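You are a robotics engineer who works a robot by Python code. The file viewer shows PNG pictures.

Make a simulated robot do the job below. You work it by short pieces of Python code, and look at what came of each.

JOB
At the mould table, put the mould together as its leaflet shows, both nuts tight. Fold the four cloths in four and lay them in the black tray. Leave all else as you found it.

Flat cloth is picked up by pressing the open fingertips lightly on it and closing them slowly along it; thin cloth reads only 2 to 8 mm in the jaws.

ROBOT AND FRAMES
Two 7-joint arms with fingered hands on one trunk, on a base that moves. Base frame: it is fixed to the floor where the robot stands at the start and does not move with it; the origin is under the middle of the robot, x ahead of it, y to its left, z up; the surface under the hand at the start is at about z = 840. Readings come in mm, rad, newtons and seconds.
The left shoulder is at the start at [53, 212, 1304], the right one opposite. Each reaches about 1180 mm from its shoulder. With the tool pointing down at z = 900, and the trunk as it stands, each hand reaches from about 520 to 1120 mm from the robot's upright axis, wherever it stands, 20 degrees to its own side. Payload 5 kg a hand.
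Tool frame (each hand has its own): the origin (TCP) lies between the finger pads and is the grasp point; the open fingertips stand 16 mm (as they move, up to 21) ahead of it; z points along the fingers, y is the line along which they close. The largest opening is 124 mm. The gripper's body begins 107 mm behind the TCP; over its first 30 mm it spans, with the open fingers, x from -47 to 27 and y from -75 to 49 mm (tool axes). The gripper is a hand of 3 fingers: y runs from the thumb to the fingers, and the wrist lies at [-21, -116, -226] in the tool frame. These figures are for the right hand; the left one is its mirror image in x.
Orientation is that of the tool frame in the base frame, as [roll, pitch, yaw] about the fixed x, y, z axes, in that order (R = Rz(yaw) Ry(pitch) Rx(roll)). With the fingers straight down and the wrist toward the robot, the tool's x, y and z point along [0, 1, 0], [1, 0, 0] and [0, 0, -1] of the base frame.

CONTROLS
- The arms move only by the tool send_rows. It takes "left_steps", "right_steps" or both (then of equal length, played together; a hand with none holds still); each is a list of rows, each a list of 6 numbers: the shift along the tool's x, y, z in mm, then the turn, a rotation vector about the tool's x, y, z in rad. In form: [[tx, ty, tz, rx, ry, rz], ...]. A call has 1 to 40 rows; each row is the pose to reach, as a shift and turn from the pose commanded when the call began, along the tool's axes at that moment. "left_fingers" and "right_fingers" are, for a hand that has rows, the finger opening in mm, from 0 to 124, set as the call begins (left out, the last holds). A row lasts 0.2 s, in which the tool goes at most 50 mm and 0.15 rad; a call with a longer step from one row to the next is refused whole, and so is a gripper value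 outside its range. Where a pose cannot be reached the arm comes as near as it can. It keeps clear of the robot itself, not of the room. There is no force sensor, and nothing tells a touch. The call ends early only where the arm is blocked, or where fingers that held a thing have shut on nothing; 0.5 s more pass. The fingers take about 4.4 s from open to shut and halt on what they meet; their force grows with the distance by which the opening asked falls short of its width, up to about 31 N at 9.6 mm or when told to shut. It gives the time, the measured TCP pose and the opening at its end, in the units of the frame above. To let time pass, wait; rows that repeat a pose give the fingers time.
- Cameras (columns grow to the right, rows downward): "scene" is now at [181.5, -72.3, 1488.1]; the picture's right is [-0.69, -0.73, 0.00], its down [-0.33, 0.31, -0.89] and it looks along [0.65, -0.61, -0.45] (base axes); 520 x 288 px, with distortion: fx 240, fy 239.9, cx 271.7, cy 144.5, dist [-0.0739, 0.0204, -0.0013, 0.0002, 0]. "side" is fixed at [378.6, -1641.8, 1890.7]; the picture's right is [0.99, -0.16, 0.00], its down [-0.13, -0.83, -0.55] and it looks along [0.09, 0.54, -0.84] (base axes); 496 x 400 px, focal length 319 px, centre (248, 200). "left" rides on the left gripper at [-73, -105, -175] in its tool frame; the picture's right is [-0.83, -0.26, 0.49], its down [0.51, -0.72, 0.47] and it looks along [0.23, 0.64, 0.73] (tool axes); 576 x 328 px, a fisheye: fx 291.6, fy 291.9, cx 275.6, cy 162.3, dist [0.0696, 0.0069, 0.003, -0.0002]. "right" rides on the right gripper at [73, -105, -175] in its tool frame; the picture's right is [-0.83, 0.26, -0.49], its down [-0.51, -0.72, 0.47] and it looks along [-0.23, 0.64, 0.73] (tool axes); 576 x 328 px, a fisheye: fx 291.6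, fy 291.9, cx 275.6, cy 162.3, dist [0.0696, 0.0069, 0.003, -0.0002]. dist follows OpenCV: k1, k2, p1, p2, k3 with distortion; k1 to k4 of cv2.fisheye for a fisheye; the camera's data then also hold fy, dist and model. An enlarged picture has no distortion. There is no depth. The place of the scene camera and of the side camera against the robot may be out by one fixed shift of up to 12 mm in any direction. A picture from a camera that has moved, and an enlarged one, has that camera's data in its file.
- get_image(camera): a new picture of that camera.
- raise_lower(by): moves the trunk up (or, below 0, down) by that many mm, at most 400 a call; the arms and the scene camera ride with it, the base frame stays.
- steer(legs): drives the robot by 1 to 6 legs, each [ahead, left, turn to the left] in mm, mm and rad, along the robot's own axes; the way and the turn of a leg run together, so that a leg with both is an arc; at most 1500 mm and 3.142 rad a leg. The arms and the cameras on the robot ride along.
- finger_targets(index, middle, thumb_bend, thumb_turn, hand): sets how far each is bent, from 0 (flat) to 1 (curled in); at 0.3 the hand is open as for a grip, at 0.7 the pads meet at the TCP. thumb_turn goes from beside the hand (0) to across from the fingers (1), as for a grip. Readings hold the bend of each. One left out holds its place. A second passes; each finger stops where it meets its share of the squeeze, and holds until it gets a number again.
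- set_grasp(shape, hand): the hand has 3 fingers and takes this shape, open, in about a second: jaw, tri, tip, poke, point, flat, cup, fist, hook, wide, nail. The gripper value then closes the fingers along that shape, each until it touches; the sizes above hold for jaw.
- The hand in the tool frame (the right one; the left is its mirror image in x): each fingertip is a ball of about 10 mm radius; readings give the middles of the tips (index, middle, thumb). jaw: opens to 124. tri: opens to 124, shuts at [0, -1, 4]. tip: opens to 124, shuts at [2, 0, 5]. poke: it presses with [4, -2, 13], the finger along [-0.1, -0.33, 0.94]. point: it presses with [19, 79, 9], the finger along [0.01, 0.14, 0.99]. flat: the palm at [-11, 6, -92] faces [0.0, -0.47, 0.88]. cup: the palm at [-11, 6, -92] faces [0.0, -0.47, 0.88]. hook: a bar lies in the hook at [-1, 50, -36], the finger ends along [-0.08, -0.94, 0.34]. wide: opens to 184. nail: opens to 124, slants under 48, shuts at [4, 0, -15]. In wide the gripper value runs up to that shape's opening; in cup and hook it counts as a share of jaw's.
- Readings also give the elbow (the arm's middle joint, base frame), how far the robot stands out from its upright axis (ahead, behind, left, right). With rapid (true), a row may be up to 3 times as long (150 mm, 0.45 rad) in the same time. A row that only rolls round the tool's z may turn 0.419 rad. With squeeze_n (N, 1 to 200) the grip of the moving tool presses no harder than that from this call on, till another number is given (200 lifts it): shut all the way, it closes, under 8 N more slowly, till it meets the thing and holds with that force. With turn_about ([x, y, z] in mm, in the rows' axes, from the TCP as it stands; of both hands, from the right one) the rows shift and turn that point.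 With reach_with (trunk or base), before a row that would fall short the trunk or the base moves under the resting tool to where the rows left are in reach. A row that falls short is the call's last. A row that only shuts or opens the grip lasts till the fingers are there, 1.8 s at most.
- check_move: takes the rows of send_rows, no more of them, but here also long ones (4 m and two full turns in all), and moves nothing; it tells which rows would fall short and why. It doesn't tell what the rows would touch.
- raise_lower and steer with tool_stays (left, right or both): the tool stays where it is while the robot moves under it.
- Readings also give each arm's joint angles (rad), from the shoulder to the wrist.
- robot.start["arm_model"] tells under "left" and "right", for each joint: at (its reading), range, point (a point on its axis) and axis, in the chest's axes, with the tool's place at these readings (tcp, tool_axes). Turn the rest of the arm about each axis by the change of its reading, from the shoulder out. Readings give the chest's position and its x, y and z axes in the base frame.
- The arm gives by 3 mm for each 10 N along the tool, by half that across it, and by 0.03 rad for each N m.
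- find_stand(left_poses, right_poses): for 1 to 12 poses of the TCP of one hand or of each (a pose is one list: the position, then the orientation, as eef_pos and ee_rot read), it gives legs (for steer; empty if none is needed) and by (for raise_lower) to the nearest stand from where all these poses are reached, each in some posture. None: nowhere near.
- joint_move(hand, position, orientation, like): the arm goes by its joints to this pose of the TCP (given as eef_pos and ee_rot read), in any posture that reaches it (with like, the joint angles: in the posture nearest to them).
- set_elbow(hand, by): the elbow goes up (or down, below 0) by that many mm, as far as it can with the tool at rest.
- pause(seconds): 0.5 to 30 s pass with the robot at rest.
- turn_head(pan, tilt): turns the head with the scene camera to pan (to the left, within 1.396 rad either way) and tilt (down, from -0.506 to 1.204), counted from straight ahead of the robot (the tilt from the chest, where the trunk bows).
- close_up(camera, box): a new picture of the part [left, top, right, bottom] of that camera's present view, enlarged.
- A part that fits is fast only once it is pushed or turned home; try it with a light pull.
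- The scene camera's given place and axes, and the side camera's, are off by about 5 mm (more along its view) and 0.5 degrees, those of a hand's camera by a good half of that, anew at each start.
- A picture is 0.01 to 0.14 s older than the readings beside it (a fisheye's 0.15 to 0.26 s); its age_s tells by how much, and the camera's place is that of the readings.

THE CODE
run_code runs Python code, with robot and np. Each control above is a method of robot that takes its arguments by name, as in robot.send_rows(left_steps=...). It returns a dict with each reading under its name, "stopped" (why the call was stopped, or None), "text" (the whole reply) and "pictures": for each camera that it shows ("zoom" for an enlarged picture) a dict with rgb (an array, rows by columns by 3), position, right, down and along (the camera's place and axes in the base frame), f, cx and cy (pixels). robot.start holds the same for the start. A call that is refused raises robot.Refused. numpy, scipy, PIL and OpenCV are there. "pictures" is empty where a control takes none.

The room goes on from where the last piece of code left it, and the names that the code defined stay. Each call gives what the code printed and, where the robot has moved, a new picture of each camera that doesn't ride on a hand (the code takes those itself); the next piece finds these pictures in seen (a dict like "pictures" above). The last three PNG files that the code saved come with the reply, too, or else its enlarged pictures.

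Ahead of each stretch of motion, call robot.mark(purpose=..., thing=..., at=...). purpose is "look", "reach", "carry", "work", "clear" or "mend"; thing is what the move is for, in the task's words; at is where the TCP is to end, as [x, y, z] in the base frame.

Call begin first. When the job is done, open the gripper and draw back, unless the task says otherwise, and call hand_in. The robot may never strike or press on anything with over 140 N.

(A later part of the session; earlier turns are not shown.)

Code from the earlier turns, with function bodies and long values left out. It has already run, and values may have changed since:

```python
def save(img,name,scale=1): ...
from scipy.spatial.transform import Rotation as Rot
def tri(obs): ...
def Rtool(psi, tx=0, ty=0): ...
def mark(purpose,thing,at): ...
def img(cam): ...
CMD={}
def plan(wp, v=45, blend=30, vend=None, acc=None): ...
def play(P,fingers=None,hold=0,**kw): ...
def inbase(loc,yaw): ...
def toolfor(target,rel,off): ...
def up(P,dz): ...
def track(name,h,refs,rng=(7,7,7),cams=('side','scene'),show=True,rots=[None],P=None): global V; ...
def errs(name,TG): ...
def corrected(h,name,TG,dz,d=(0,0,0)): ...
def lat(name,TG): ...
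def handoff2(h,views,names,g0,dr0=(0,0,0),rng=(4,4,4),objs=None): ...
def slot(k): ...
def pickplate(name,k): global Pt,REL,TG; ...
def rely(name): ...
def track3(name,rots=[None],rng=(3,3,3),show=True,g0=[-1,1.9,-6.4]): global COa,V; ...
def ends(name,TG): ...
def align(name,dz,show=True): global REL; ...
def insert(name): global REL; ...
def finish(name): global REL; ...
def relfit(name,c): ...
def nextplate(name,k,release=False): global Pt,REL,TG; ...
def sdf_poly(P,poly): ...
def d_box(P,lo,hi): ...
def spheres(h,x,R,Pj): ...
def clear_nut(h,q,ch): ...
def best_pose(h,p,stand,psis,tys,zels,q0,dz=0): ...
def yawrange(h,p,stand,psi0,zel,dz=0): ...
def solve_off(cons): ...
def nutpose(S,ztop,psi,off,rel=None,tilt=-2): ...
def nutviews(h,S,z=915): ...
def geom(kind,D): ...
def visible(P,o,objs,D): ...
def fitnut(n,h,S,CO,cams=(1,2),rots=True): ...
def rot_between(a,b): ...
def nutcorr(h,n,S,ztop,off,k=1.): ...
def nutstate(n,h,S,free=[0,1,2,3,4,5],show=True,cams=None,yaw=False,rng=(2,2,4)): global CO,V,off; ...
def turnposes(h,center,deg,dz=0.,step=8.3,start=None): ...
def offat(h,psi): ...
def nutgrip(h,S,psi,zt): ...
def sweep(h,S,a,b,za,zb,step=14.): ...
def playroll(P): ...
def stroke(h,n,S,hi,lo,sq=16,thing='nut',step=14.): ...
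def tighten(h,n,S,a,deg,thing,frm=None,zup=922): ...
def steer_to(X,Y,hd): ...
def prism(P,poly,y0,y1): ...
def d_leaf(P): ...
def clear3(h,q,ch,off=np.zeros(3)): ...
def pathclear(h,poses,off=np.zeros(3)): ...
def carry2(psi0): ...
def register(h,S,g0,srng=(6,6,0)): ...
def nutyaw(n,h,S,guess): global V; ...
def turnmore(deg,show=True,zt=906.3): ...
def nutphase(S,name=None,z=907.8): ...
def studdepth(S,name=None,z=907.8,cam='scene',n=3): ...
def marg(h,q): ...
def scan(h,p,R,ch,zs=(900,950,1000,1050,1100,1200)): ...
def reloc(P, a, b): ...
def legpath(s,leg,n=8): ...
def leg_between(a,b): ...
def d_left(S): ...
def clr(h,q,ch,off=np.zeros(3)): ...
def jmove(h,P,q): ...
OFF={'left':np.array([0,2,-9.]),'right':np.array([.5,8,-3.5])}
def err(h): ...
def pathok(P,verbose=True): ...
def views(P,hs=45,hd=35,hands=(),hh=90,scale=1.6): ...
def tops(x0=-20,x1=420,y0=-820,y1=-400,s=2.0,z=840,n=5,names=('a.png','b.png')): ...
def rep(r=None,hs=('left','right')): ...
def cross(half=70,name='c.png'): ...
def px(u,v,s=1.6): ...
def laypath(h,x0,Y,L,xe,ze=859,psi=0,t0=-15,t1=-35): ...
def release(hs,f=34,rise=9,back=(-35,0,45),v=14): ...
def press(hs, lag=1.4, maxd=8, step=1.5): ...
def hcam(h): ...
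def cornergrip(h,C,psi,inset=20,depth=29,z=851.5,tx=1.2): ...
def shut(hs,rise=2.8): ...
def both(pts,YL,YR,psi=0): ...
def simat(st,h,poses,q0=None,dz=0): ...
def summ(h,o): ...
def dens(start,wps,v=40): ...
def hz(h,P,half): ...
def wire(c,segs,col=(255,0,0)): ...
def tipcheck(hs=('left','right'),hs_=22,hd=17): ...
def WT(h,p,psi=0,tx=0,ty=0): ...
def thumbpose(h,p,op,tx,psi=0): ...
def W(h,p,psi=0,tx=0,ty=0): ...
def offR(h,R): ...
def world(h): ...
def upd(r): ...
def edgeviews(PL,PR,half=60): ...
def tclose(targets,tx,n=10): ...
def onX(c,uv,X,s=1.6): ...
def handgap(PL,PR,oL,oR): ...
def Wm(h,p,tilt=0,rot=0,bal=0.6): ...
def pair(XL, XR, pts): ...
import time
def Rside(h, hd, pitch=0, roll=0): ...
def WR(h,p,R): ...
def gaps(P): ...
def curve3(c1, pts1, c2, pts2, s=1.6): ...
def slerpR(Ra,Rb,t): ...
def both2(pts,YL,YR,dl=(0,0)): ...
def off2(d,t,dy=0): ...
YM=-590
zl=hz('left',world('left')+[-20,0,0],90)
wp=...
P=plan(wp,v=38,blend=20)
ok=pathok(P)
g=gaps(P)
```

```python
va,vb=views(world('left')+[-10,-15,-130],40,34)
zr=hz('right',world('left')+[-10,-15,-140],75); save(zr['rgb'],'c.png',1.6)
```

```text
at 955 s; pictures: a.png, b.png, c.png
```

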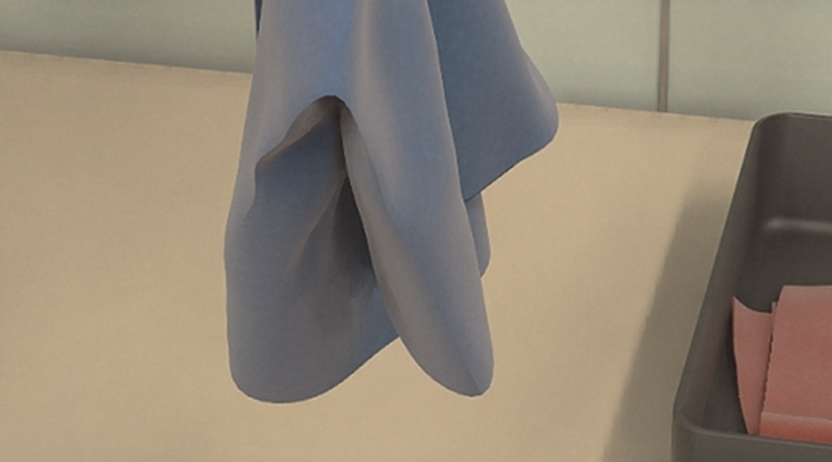

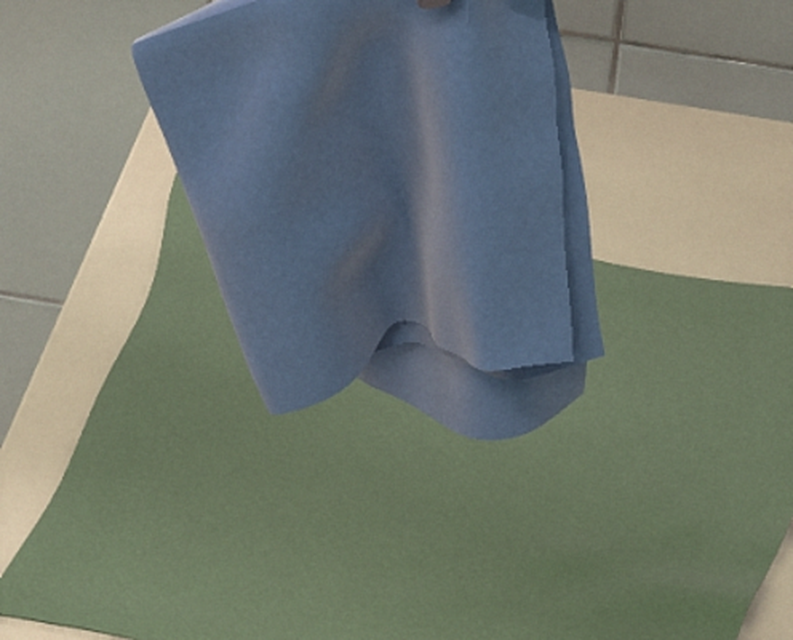

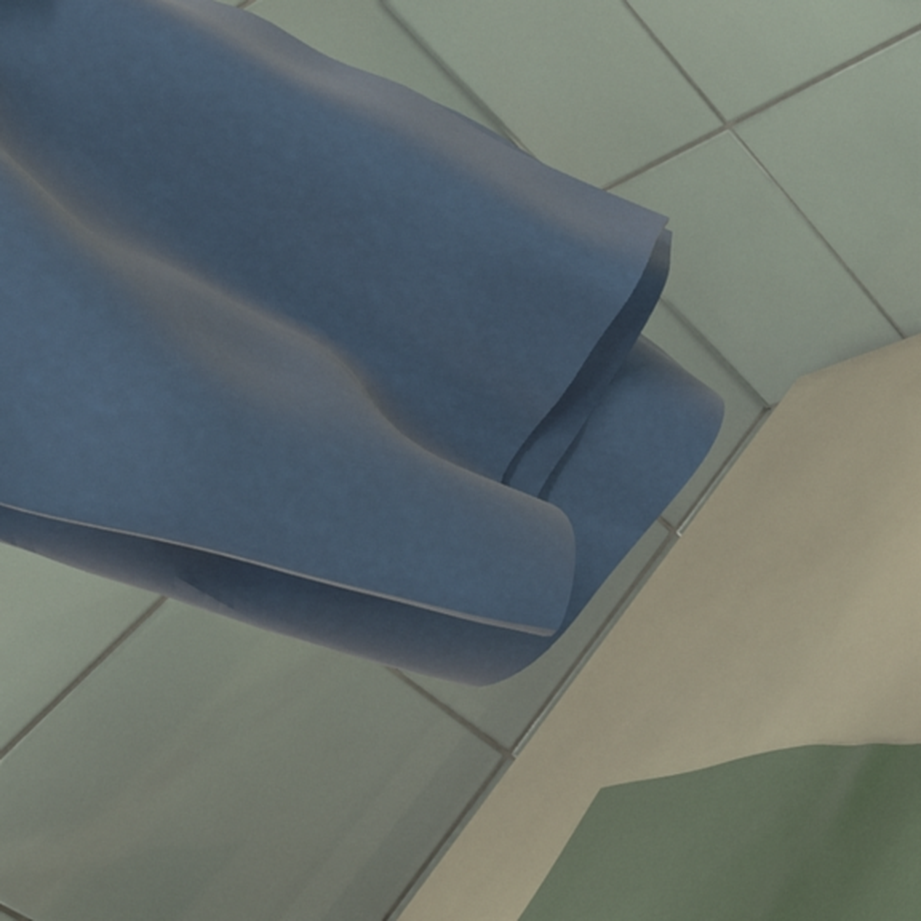

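```python
F,e=tri([(va,px(478,396)),(vb,px(275,413)),(zr,px(552,635))]); print('F',F.round(1),e.round(1))
print('pair',tri([(va,px(557,125)),(vb,px(572,362)),(zr,px(668,218))]))
print('C',tri([(va,px(338,97)),(vb,px(133,45))]))
E1=curve3(vb,[(310,407),(350,385),(385,332)],zr,[(552,635),(570,595),(575,545),(560,505),(505,482)])
E2=curve3(vb,[(255,375),(230,310),(190,205)],zr,[(552,635),(400,602),(240,557),(0,503)])
```

```text
F [ 168.1 -533.3 1058. ] [2.  0.9 2.6]
pair (array([ 265.57, -534.23, 1093.77]), array([6.62, 5.47, 1.54]))
C (array([ 114.69, -517.08, 1177.04]), array([0.16, 0.16]))
(310, 407) [ 182.9 -544.2 1072.8] [0. 0.]
(350, 385) [ 192.9 -528.2 1071.7] [0. 0.]
(385, 332) [ 200.3 -506.8 1076.9] [1.4 1.4]
(255, 375) [ 160.3 -529.7 1070.4] [0.1 0.1]
(230, 310) [ 150.5 -527.  1092.4] [0.1 0.1]
(190, 205) [ 135.3 -522.4 1126.4] [0.1 0.1]
at 955 s; pictures: none, as the robot has not moved
```

```python
c=np.array([225,-495,1205.]); dpsi=40
Fp=c+Rot.from_euler('z',dpsi,degrees=True).apply([174.7-214.2,-530+494.7,1084-1216]); Rr=Rside('right',45,5); print(Fp)
wp={'left':[W('left',c,-55+dpsi,-22)],'right':[WR('right',Fp-62*Rr[:,2],Rr)]}
P=plan(wp,v=28); ok=pathok(P); print(min(gaps(P)))
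if ok and min(gaps(P))>10:
    mark('mend','blue cloth, take the near lower corner',Fp)
    r=play(P,{'right':32}); rep()
    time.sleep(1.5)
    va,vb=views(Fp,36,30)
    zr=hz('right',Fp,80); save(zr['rgb'],'c.png',1.6)
```

```text
[ 217.43 -547.43 1073.  ]
left 12 rows {'leaf': 591, 'back': 459, 'left': 166, 'table': 345} err 0.0 marg 0.61 elb [-214. -162. 1134.] q [ 1.44  0.61 -0.74  1.9   0.76 -1.29  0.53]
right 12 rows {'leaf': 353, 'back': 530, 'left': 647, 'table': 164} err 0.0 marg 0.15 elb [-435. -757.  844.] q [ 0.42 -0.25 -0.19  2.12 -0.36 -0.71  1.58]
147
l t 958.1 w [ 224.2 -495.1 1205.8] err [-0.8 -0.1  0.8] tilt [-14.8 -21.9   0. ] op 0.0 [[-10.8, 6.9, 4.1], [15.0, 10.8, 4.6], [4.3, -5.6, 2.2]]
r t 958.1 w [ 172.2 -591.7 1079.3] err [-1.5 -0.6  0.9] tilt [-45.   -0.3  84.9] op 34.0 [[9.0, 25.3, 5.2], [-16.2, 24.9, 5.3], [-0.4, -27.1, 3.2]]
at 959 s; pictures: scene, side, a.png, b.png, c.png
```

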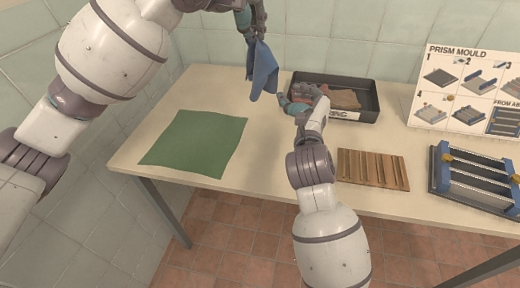

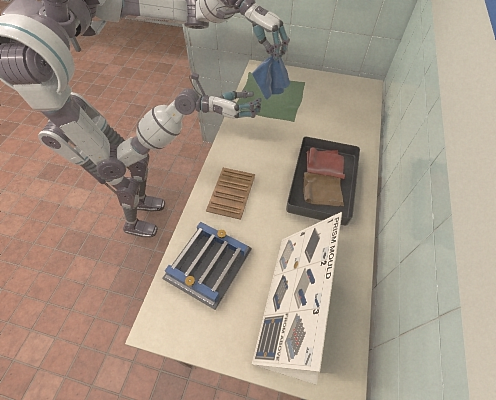

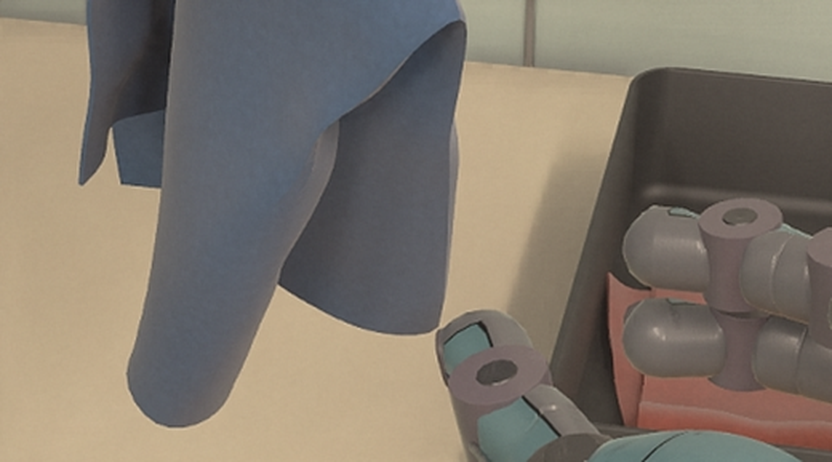

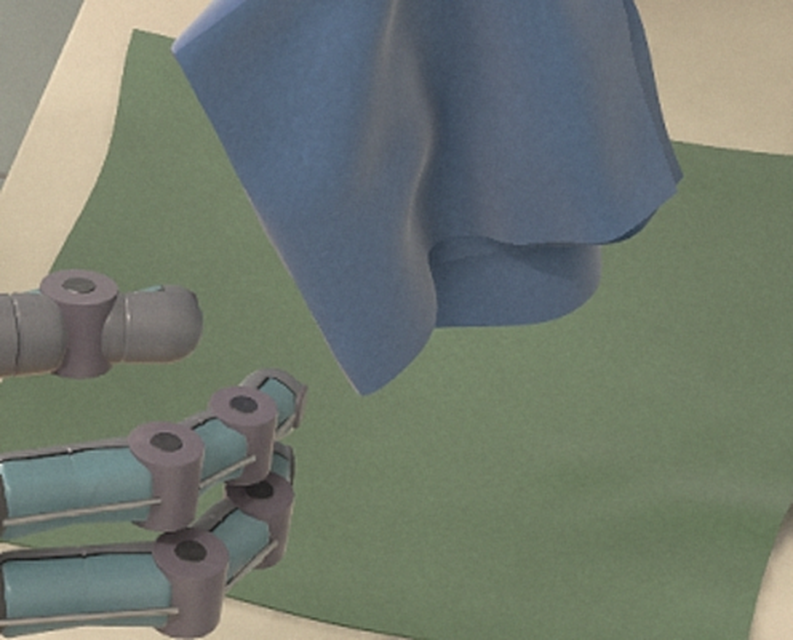

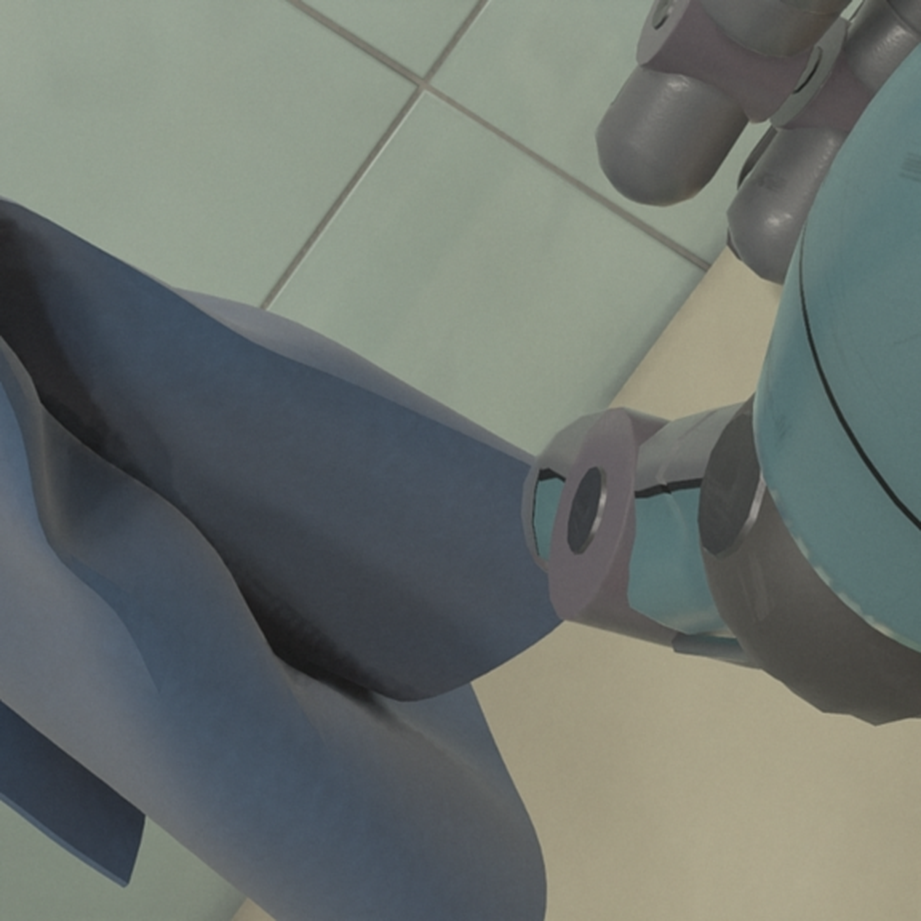

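```python
print('F',tri([(va,px(437,330)),(vb,px(363,394))]))
print('TL',tri([(va,px(80,183)),(zr,px(125,886))]))
print('LL?',tri([(va,px(122,185)),(zr,px(145,820))]), tri([(va,px(107,140)),(zr,px(145,820))]))
va2,vb2=views((235,-450,1110),26,30)
zl=hz('left',(235,-450,1100),110); save(zl['rgb'],'b.png',1.5)
zr2=hz('right',(235,-450,1100),50); save(zr2['rgb'],'c.png',1.5)
```

```text
F (array([ 210.  , -554.13, 1049.95]), array([0.04, 0.04]))
TL (array([ 200.97, -464.17, 1085.25]), array([2.69, 2.69]))
LL? (array([ 198.3 , -476.56, 1088.93]), array([1.51, 1.51])) (array([ 218.29, -464.91, 1084.87]), array([5.02, 5.02]))
at 959 s; pictures: a.png, b.png, c.png
```

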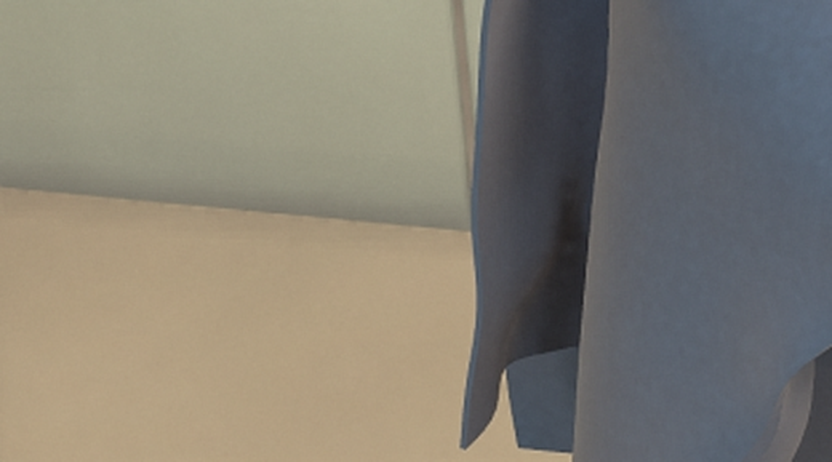

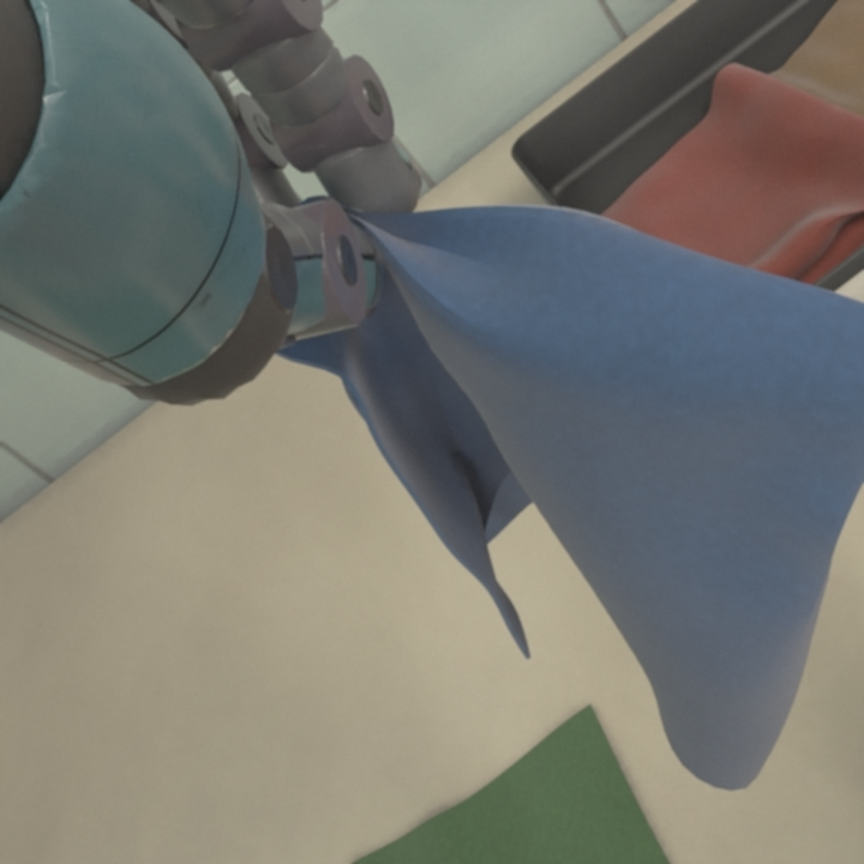

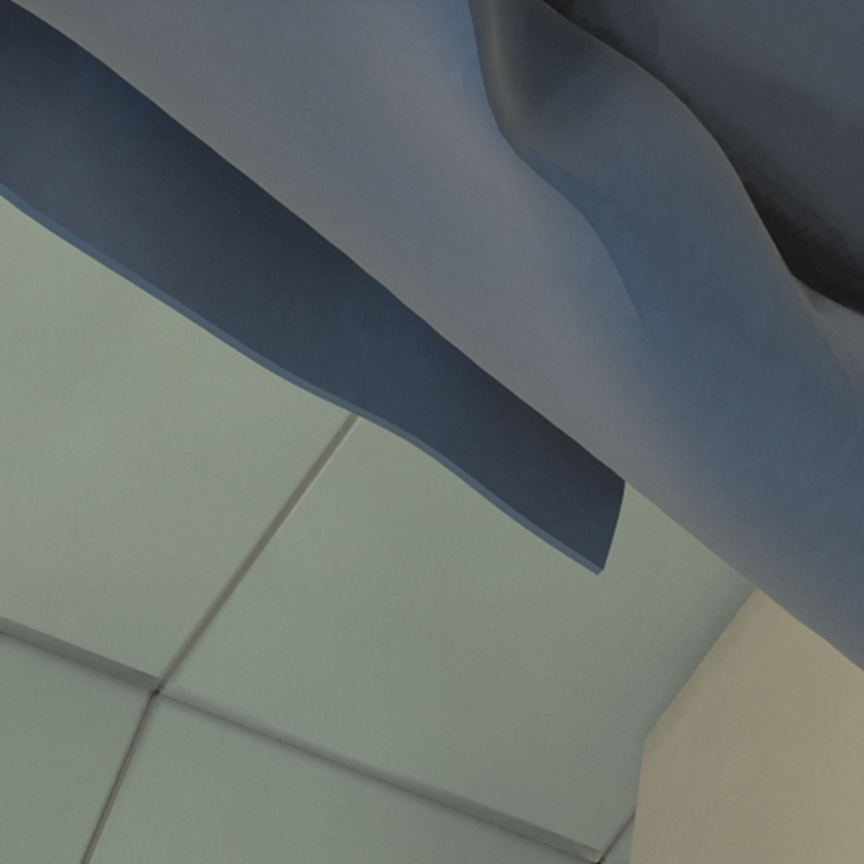

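```python
TL=tri([(va2,px(464,449)),(zr2,px(600,573,1.5)),(zl,px(528,658,1.5))]); print(TL)
E=curve3(va2,[(497,410),(505,368),(575,347)],zl,[(528,658),(495,580),(487,540),(495,490),(505,470)],1.6) if False else None
rel=TL[0]-world('left')
for psi,c in [(40,(270,-520,1130)),(50,(270,-520,1120)),(60,(290,-520,1100))]:
    c=np.array(c,float); Tp=c+Rot.from_euler('z',psi+15,degrees=True).apply(rel); Rr=Rside('right',psi+15-12,5)
    wp={'left':[W('left',c,psi,-22)],'right':[WR('right',Tp+[0,0,22]-70*Rr[:,2],Rr)]}
    P=plan(wp,v=25); print(psi,Tp.round(),pathok(P),min(gaps(P)))
```

```text
(array([ 205.66, -461.54, 1082.79]), array([2.99, 3.11, 1.1 ]))
left 15 rows {'leaf': 485, 'back': 423, 'left': 181, 'table': 277} err 0.0 marg 0.09 elb [-131. -308. 1114.] q [ 1.48  0.27 -0.96  1.67  0.   -1.92  1.21]
right 15 rows {'leaf': 449, 'back': 531, 'left': 618, 'table': 143} err 0.0 marg 0.3 elb [-416. -817.  833.] q [ 0.45 -0.1  -0.34  2.02 -0.64 -0.71  1.98]
40 [ 232. -516. 1007.] True 50
left 17 rows {'leaf': 455, 'back': 421, 'left': 181, 'table': 268} err 16.5 marg 0.01 elb [-121. -337. 1114.] q [ 1.48  0.21 -0.97  1.59 -0.08 -2.    1.29]
right 17 rows {'leaf': 427, 'back': 511, 'left': 641, 'table': 123} err 0.0 marg 0.39 elb [-379. -908.  834.] q [ 0.5   0.1  -0.35  2.02 -0.33 -0.66  1.93]
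50 [ 232. -523.  997.] False 68
left 20 rows {'leaf': 411, 'back': 397, 'left': 181, 'table': 254} err 38.1 marg 0.01 elb [-113. -387. 1103.] q [ 1.46  0.1  -0.92  1.41 -0.22 -2.    1.33]
right 20 rows {'leaf': 380, 'back': 468, 'left': 647, 'table': 96} err 0.0 marg 0.39 elb [-324. -995.  861.] q [ 0.59  0.3  -0.4   1.91 -0.04 -0.52  1.91]
60 [ 253. -529.  977.] False 76
at 959 s; pictures: scene, side
```

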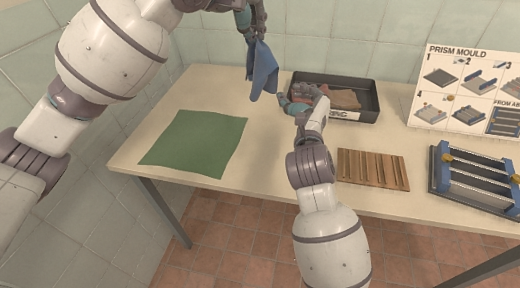

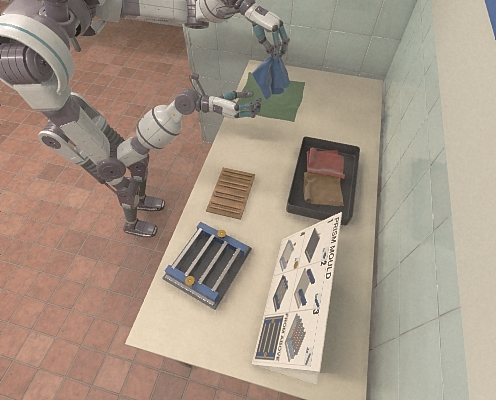

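```python
E1=curve3(vb,[(390,381),(415,358),(433,325)],va,[(437,330),(405,335),(365,330),(320,310),(280,285)])
E2=curve3(vb,[(335,345),(300,280)],va,[(437,330),(446,270),(452,190),(458,100),(465,25)])
```

```text
(390, 381) [ 215.1 -538.8 1043.8] [0. 0.]
(415, 358) [ 219.9 -526.1 1043.3] [0. 0.]
(433, 325) [ 222.7 -514.5 1047. ] [0.1 0.1]
(335, 345) [ 201.4 -557.4 1068.6] [0. 0.]
(300, 280) [ 190.7 -560.7 1091.9] [0. 0.]
at 959 s; pictures: none, as the robot has not moved
```

```python
Rr=Rside('right',66,10); G=np.array([206,-540.5,1062.])
wp={'right':[WR('right',G-38*Rr[:,2],Rr),WR('right',G,Rr)]}
P=plan(wp,v=20,blend=12); ok=pathok(P); print(min(gaps(P)))
if ok:
    r=play(P,{'right':30}); rep(hs=['right'])
    va,vb=views(G,30,26)
    zr=hz('right',G,65); save(zr['rgb'],'c.png',1.6)
```

```text
right 10 rows {'leaf': 430, 'back': 480, 'left': 614, 'table': 148} err 0.0 marg 0.39 elb [-283. -965.  871.] q [ 0.69  0.25 -0.45  1.99  0.05 -0.76  1.79]
138
r t 961.4 w [ 205.4 -541.5 1062.7] err [-0.6 -1.   0.7] tilt [-23.9  -0.1  79.9] op 30.7 [[6.8, 25.3, 5.1], [-16.2, 24.9, 5.3], [-0.1, -26.0, 3.4]]
at 962 s; pictures: scene, side, a.png, b.png, c.png
```

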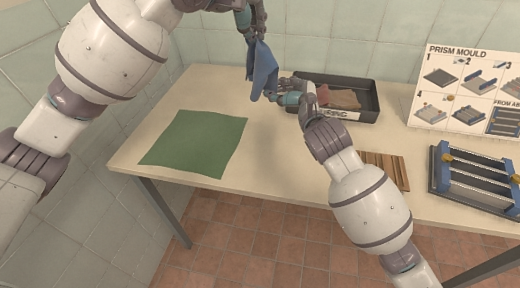

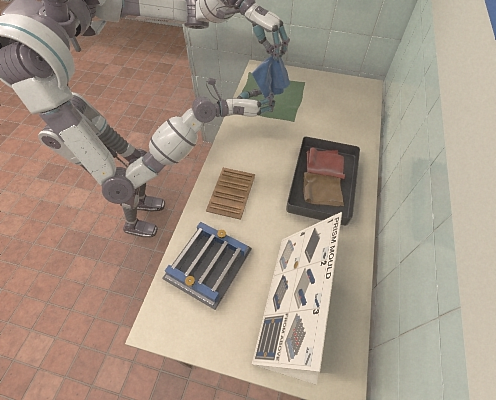

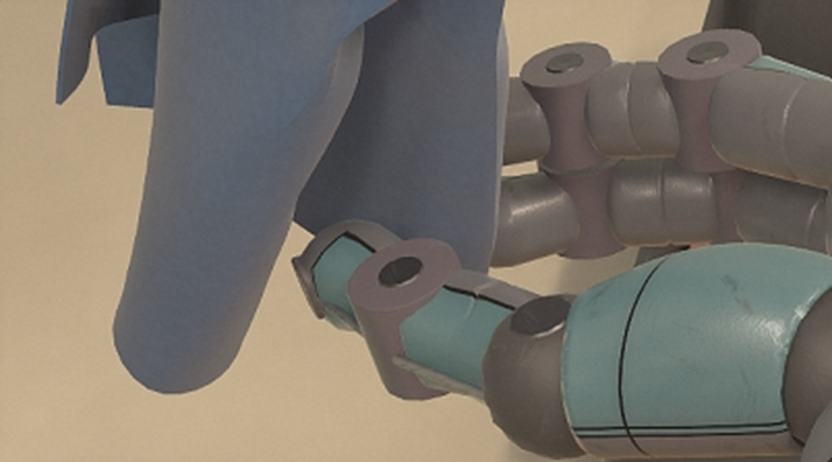

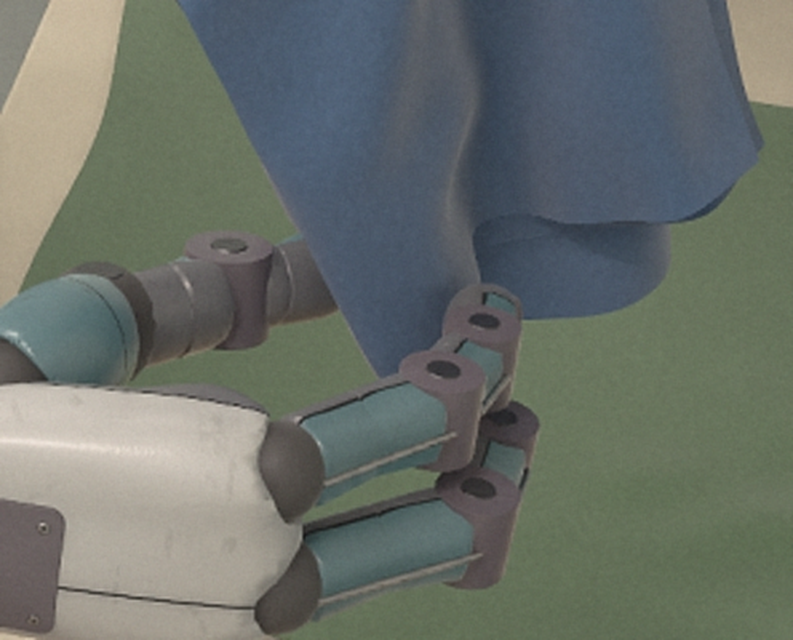

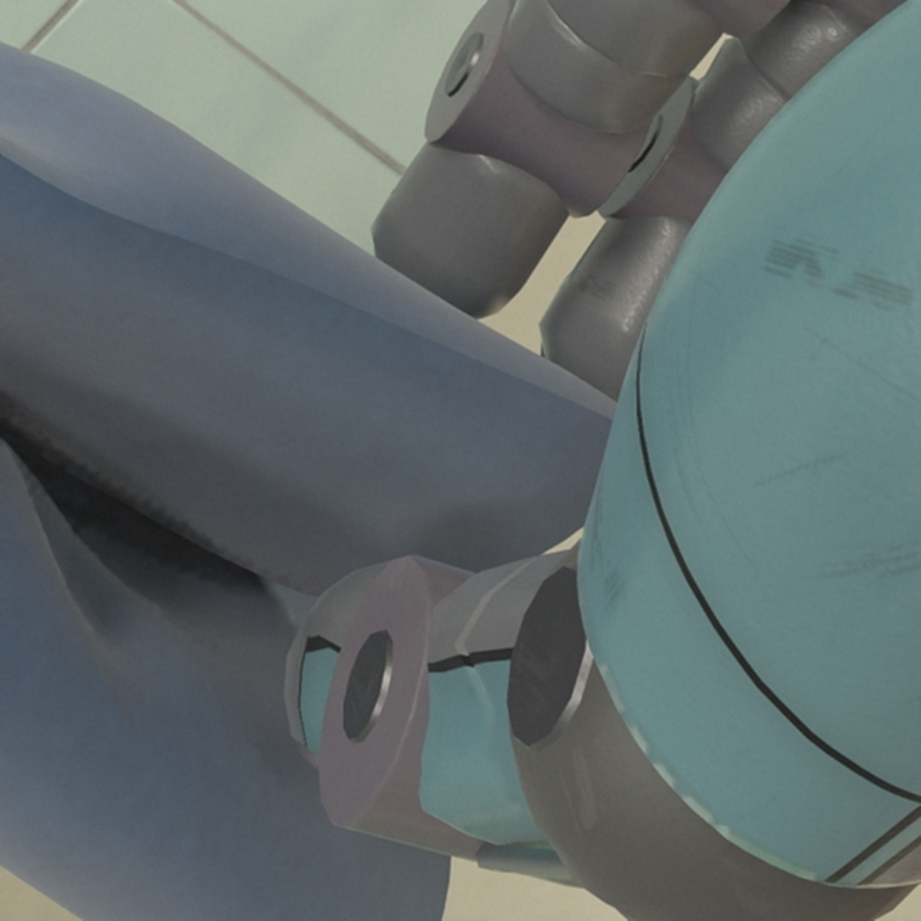

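```python
r=play({'right':[CMD['right']]},{'right':0}); rep(hs=['right'])
if r['right_opening']>7: r=play({'right':[CMD['right']]}); rep(hs=['right'])
RLs=Rside('left',-62,10); RRe=Rtool(25,-28,0)
wp={'left':[WR('left',(222,-495,1170),slerpR(CMD['left'][1],RLs,.5)),WR('left',(205,-545,1135),slerpR(CMD['left'][1],RLs,.85))],
    'right':[WR('right',(215,-625,1130),slerpR(CMD['right'][1],RRe,.5)),WR('right',(220,-635,1225),RRe)]}
P=plan(wp,v=30); ok=pathok(P); g=gaps(P); print(g,[round(np.linalg.norm(a[0]+OFF['left']-b[0]-OFF['right'])) for a,b in zip(P['left'],P['right'])])
if ok and min(g)>20:
    mark('mend','blue cloth, let it fall open',(220,-635,1225))
    r=play(P); rep()
    r=play({'left':[CMD['left']]*3},{'left':40})
    P=plan({'left':[WR('left',(175,-495,1090),RLs),WR('left',(150,-490,990),RLs)]},v=30); ok=pathok(P)
    r=play(P); rep()
    time.sleep(1.5)
    va,vb=views((215,-620,1050),80,70)
    zl=hz('left',(215,-620,1000),140); save(zl['rgb'],'c.png',1.5)
```

```text
r t 964.4 w [ 205.3 -541.2 1062.3] err [-0.7 -0.7  0.3] tilt [-24.   -0.1  79.9] op 0.0 [[9.6, 4.1, 5.3], [-17.7, 0.3, 4.1], [-3.2, -10.9, 4.0]]
left 18 rows {'leaf': 584, 'back': 458, 'left': 177, 'table': 262} err 0.0 marg 0.52 elb [-328. -255.  930.] q [ 0.86  0.41 -0.35  1.99  0.66 -0.89  1.28]
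right 18 rows {'leaf': 431, 'back': 467, 'left': 618, 'table': 135} err 0.0 marg 0.43 elb [  -83. -1132.  1183.] q [ 1.55  0.73 -0.94  2.05  0.62 -1.25  0.85]
[134, 129, 124, 121, 120, 121, 123, 128, 129, 125, 119, 114, 111, 110, 111, 114, 118, 120] [148, 142, 135, 131, 128, 127, 128, 131, 132, 128, 121, 116, 113, 112, 114, 119, 124, 126]
l t 968.9 w [ 204.6 -545.  1135.9] err [-0.4  0.   0.8] tilt [ 24.3  -6.9 -69.9] op 0.0 [[-10.8, 6.9, 4.1], [15.0, 10.8, 4.6], [4.5, -7.4, 2.1]]
r t 968.9 w [ 219.4 -636.  1225.2] err [-0.6 -1.   0.2] tilt [ 25.2 -28.    0. ] op 0.0 [[7.7, 4.0, 5.0], [-17.8, 2.4, 3.1], [-3.0, -10.8, 4.2]]
left 8 rows {'leaf': 589, 'back': 487, 'left': 269, 'table': 109} err 0.0 marg 0.5 elb [-469. -247.  884.] q [ 0.53  0.47 -0.27  1.95  0.83 -0.53  1.19]
l t 973.1 w [ 149.1 -489.9  989.9] err [-0.9  0.1 -0.1] tilt [ 28.   -0.3 -80.1] op 41.2 [[-7.9, 29.9, 5.0], [16.0, 30.1, 4.0], [-1.0, -30.9, 3.6]]
r t 973.1 w [ 219.5 -635.7 1225. ] err [-0.5 -0.7  0. ] tilt [ 25.2 -28.    0.1] op 0.0 [[7.7, 4.0, 5.0], [-17.8, 2.4, 3.1], [-3.0, -10.8, 4.2]]
at 976 s; pictures: scene, side, a.png, b.png, c.png
```

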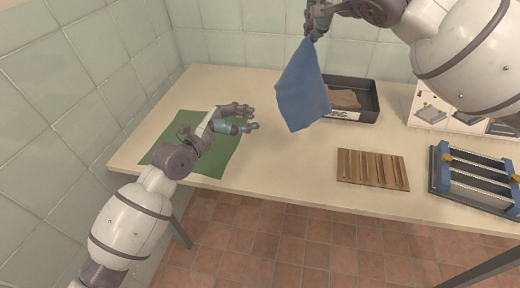

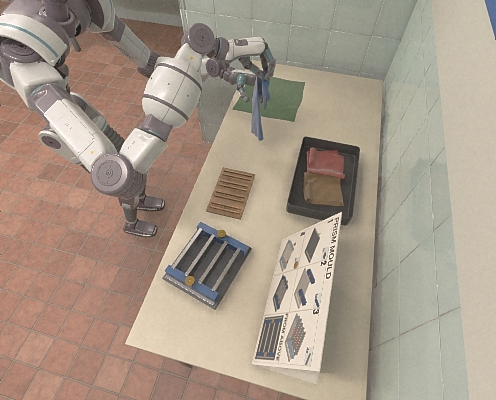

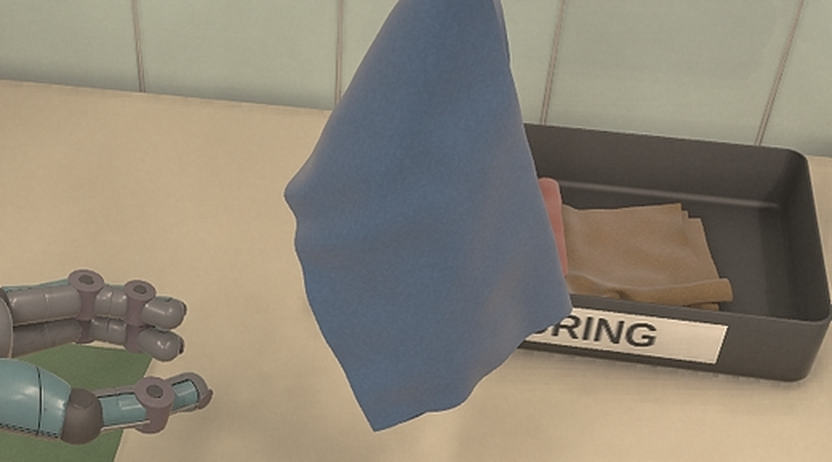

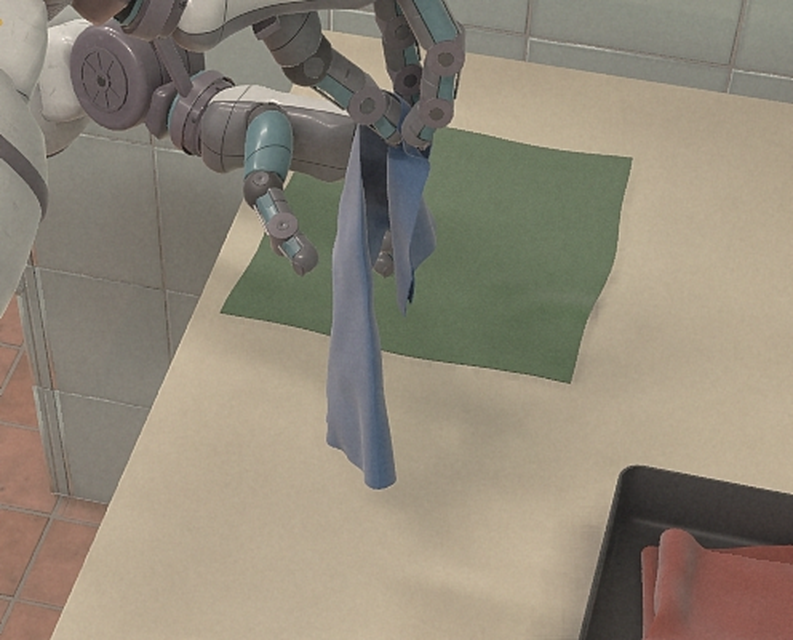

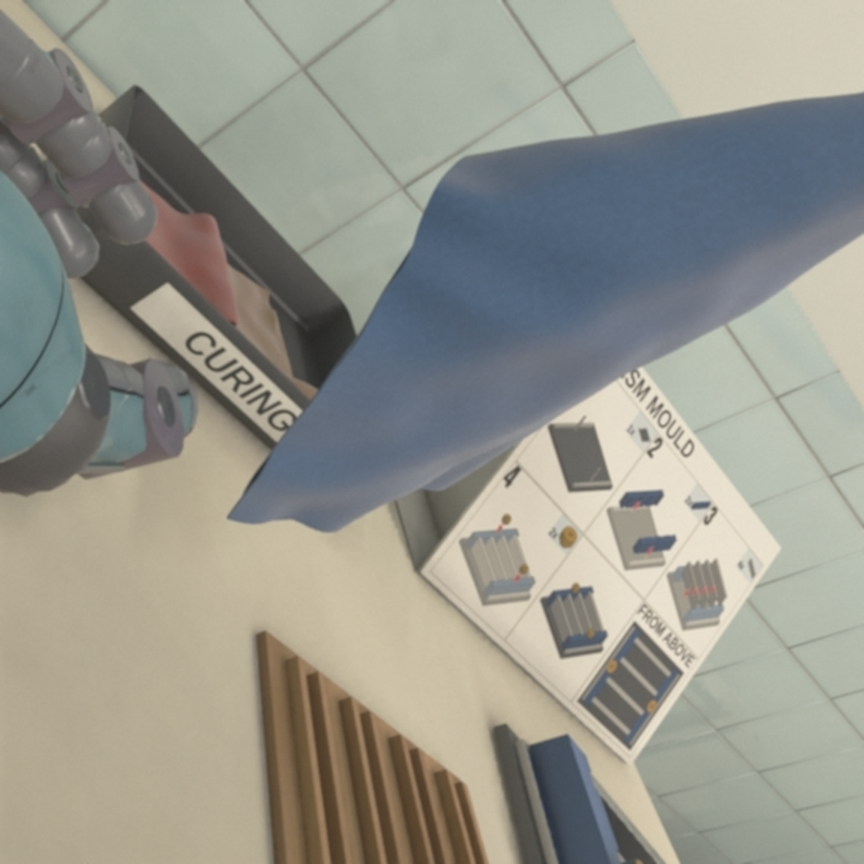

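```python
print('left pt',tri([(va,px(285,195)),(zl,px(458,160,1.5))]))
print('lowest',tri([(va,px(375,431)),(zl,px(228,517,1.5)),(vb,px(329,444))]))
print('right pt',tri([(va,px(572,313)),(vb,px(385,488))]))
va,vb=views((215,-620,1090),75,45)
zr=hz('right',(215,-620,1100),140); save(zr['rgb'],'c.png',1.5)
```

```text
left pt (array([ 198.24, -547.23, 1084.77]), array([5.54, 5.54]))
lowest (array([ 174.02, -614.8 ,  927.41]), array([6.24, 2.92, 8.89]))
right pt (array([ 233.24, -718.35,  993.84]), array([0.9, 0.9]))
at 976 s; pictures: a.png, b.png, c.png
```

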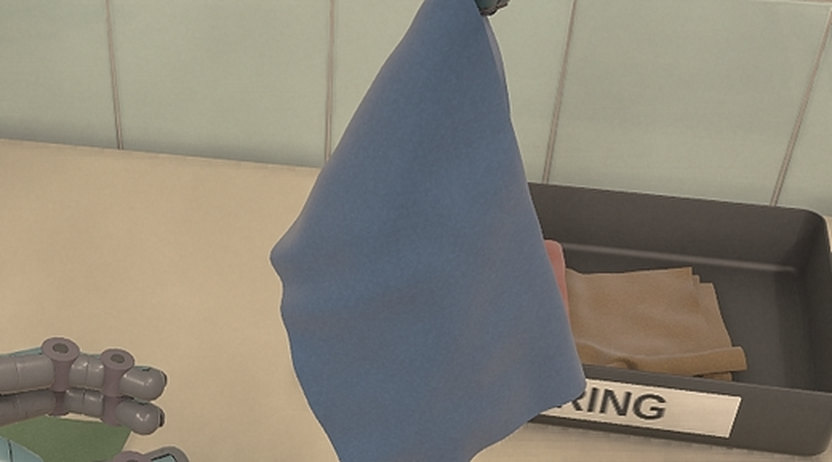

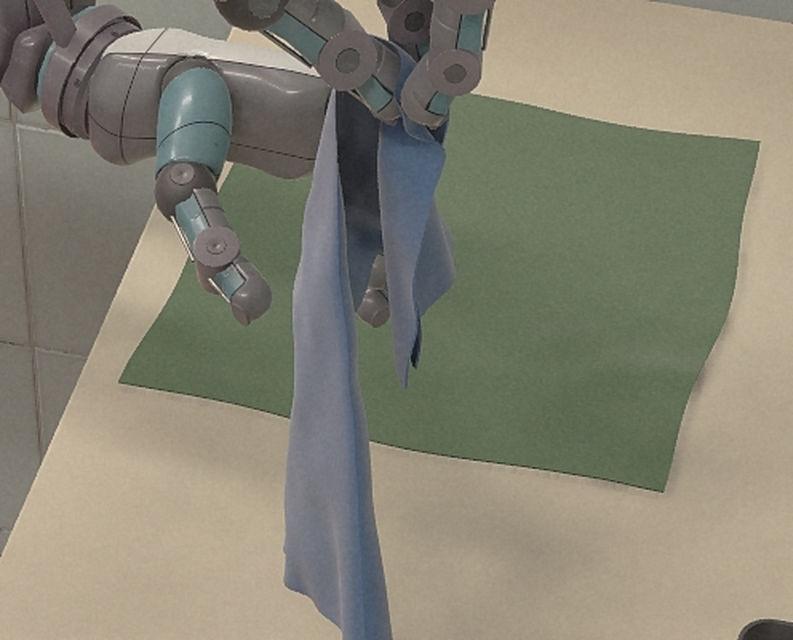

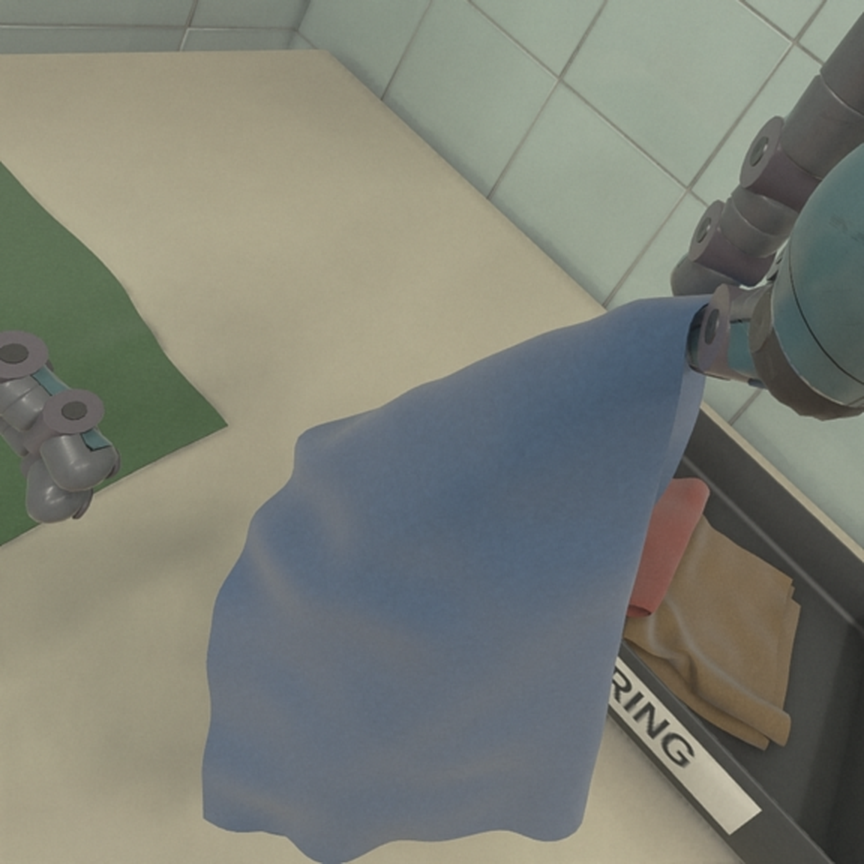

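```python
va,vb=views((195,-640,950),36,22)
zl=hz('left',(180,-620,960),60); save(zl['rgb'],'c.png',1.5)
```

```text
at 976 s; pictures: a.png, b.png, c.png
```

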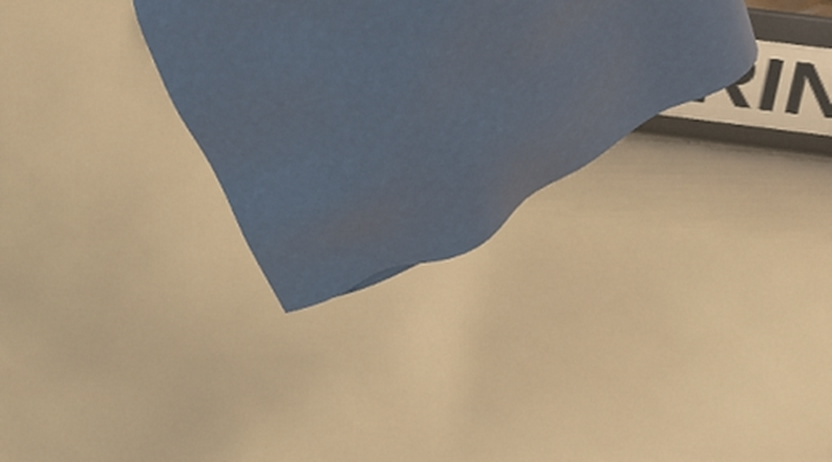

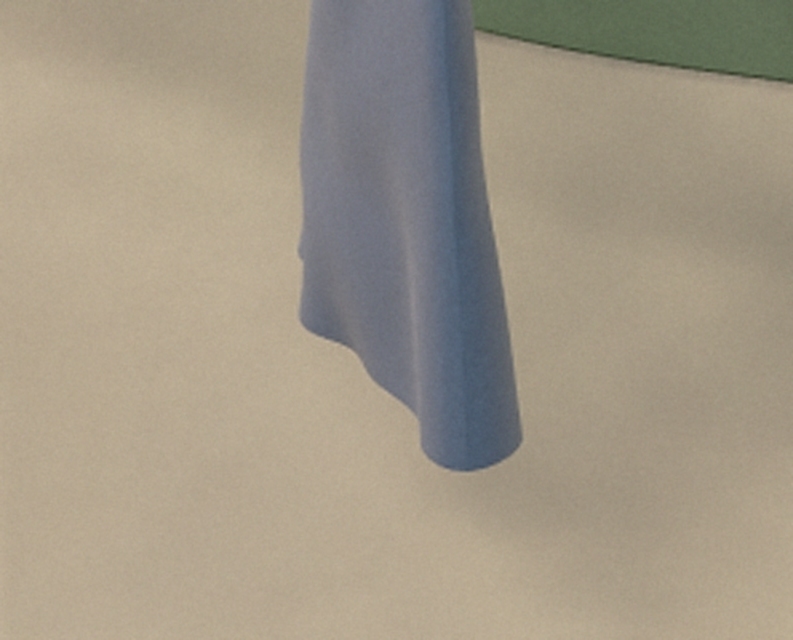

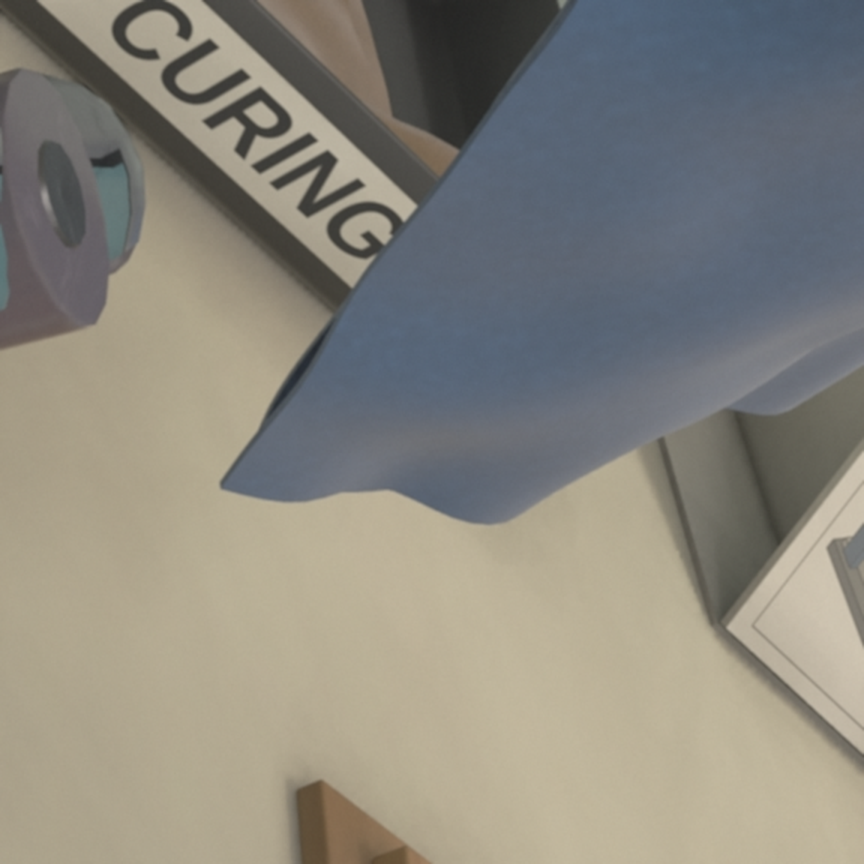

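```python
import inspect
rep()
va,vb=views((210,-630,1080),75,50,scale=1.6)
save(np.hstack([img('left')['rgb'],img('right')['rgb']]),'c.png',1.3)
```

```text
l t 973.1 w [ 149.1 -489.9  989.9] err [-0.9  0.1 -0.1] tilt [ 28.   -0.3 -80.1] op 41.2 [[-7.9, 29.9, 5.0], [16.0, 30.1, 4.0], [-1.0, -30.9, 3.6]]
r t 973.1 w [ 219.5 -635.7 1225. ] err [-0.5 -0.7  0. ] tilt [ 25.2 -28.    0.1] op 0.0 [[7.7, 4.0, 5.0], [-17.8, 2.4, 3.1], [-3.0, -10.8, 4.2]]
at 976 s; pictures: a.png, b.png, c.png
```

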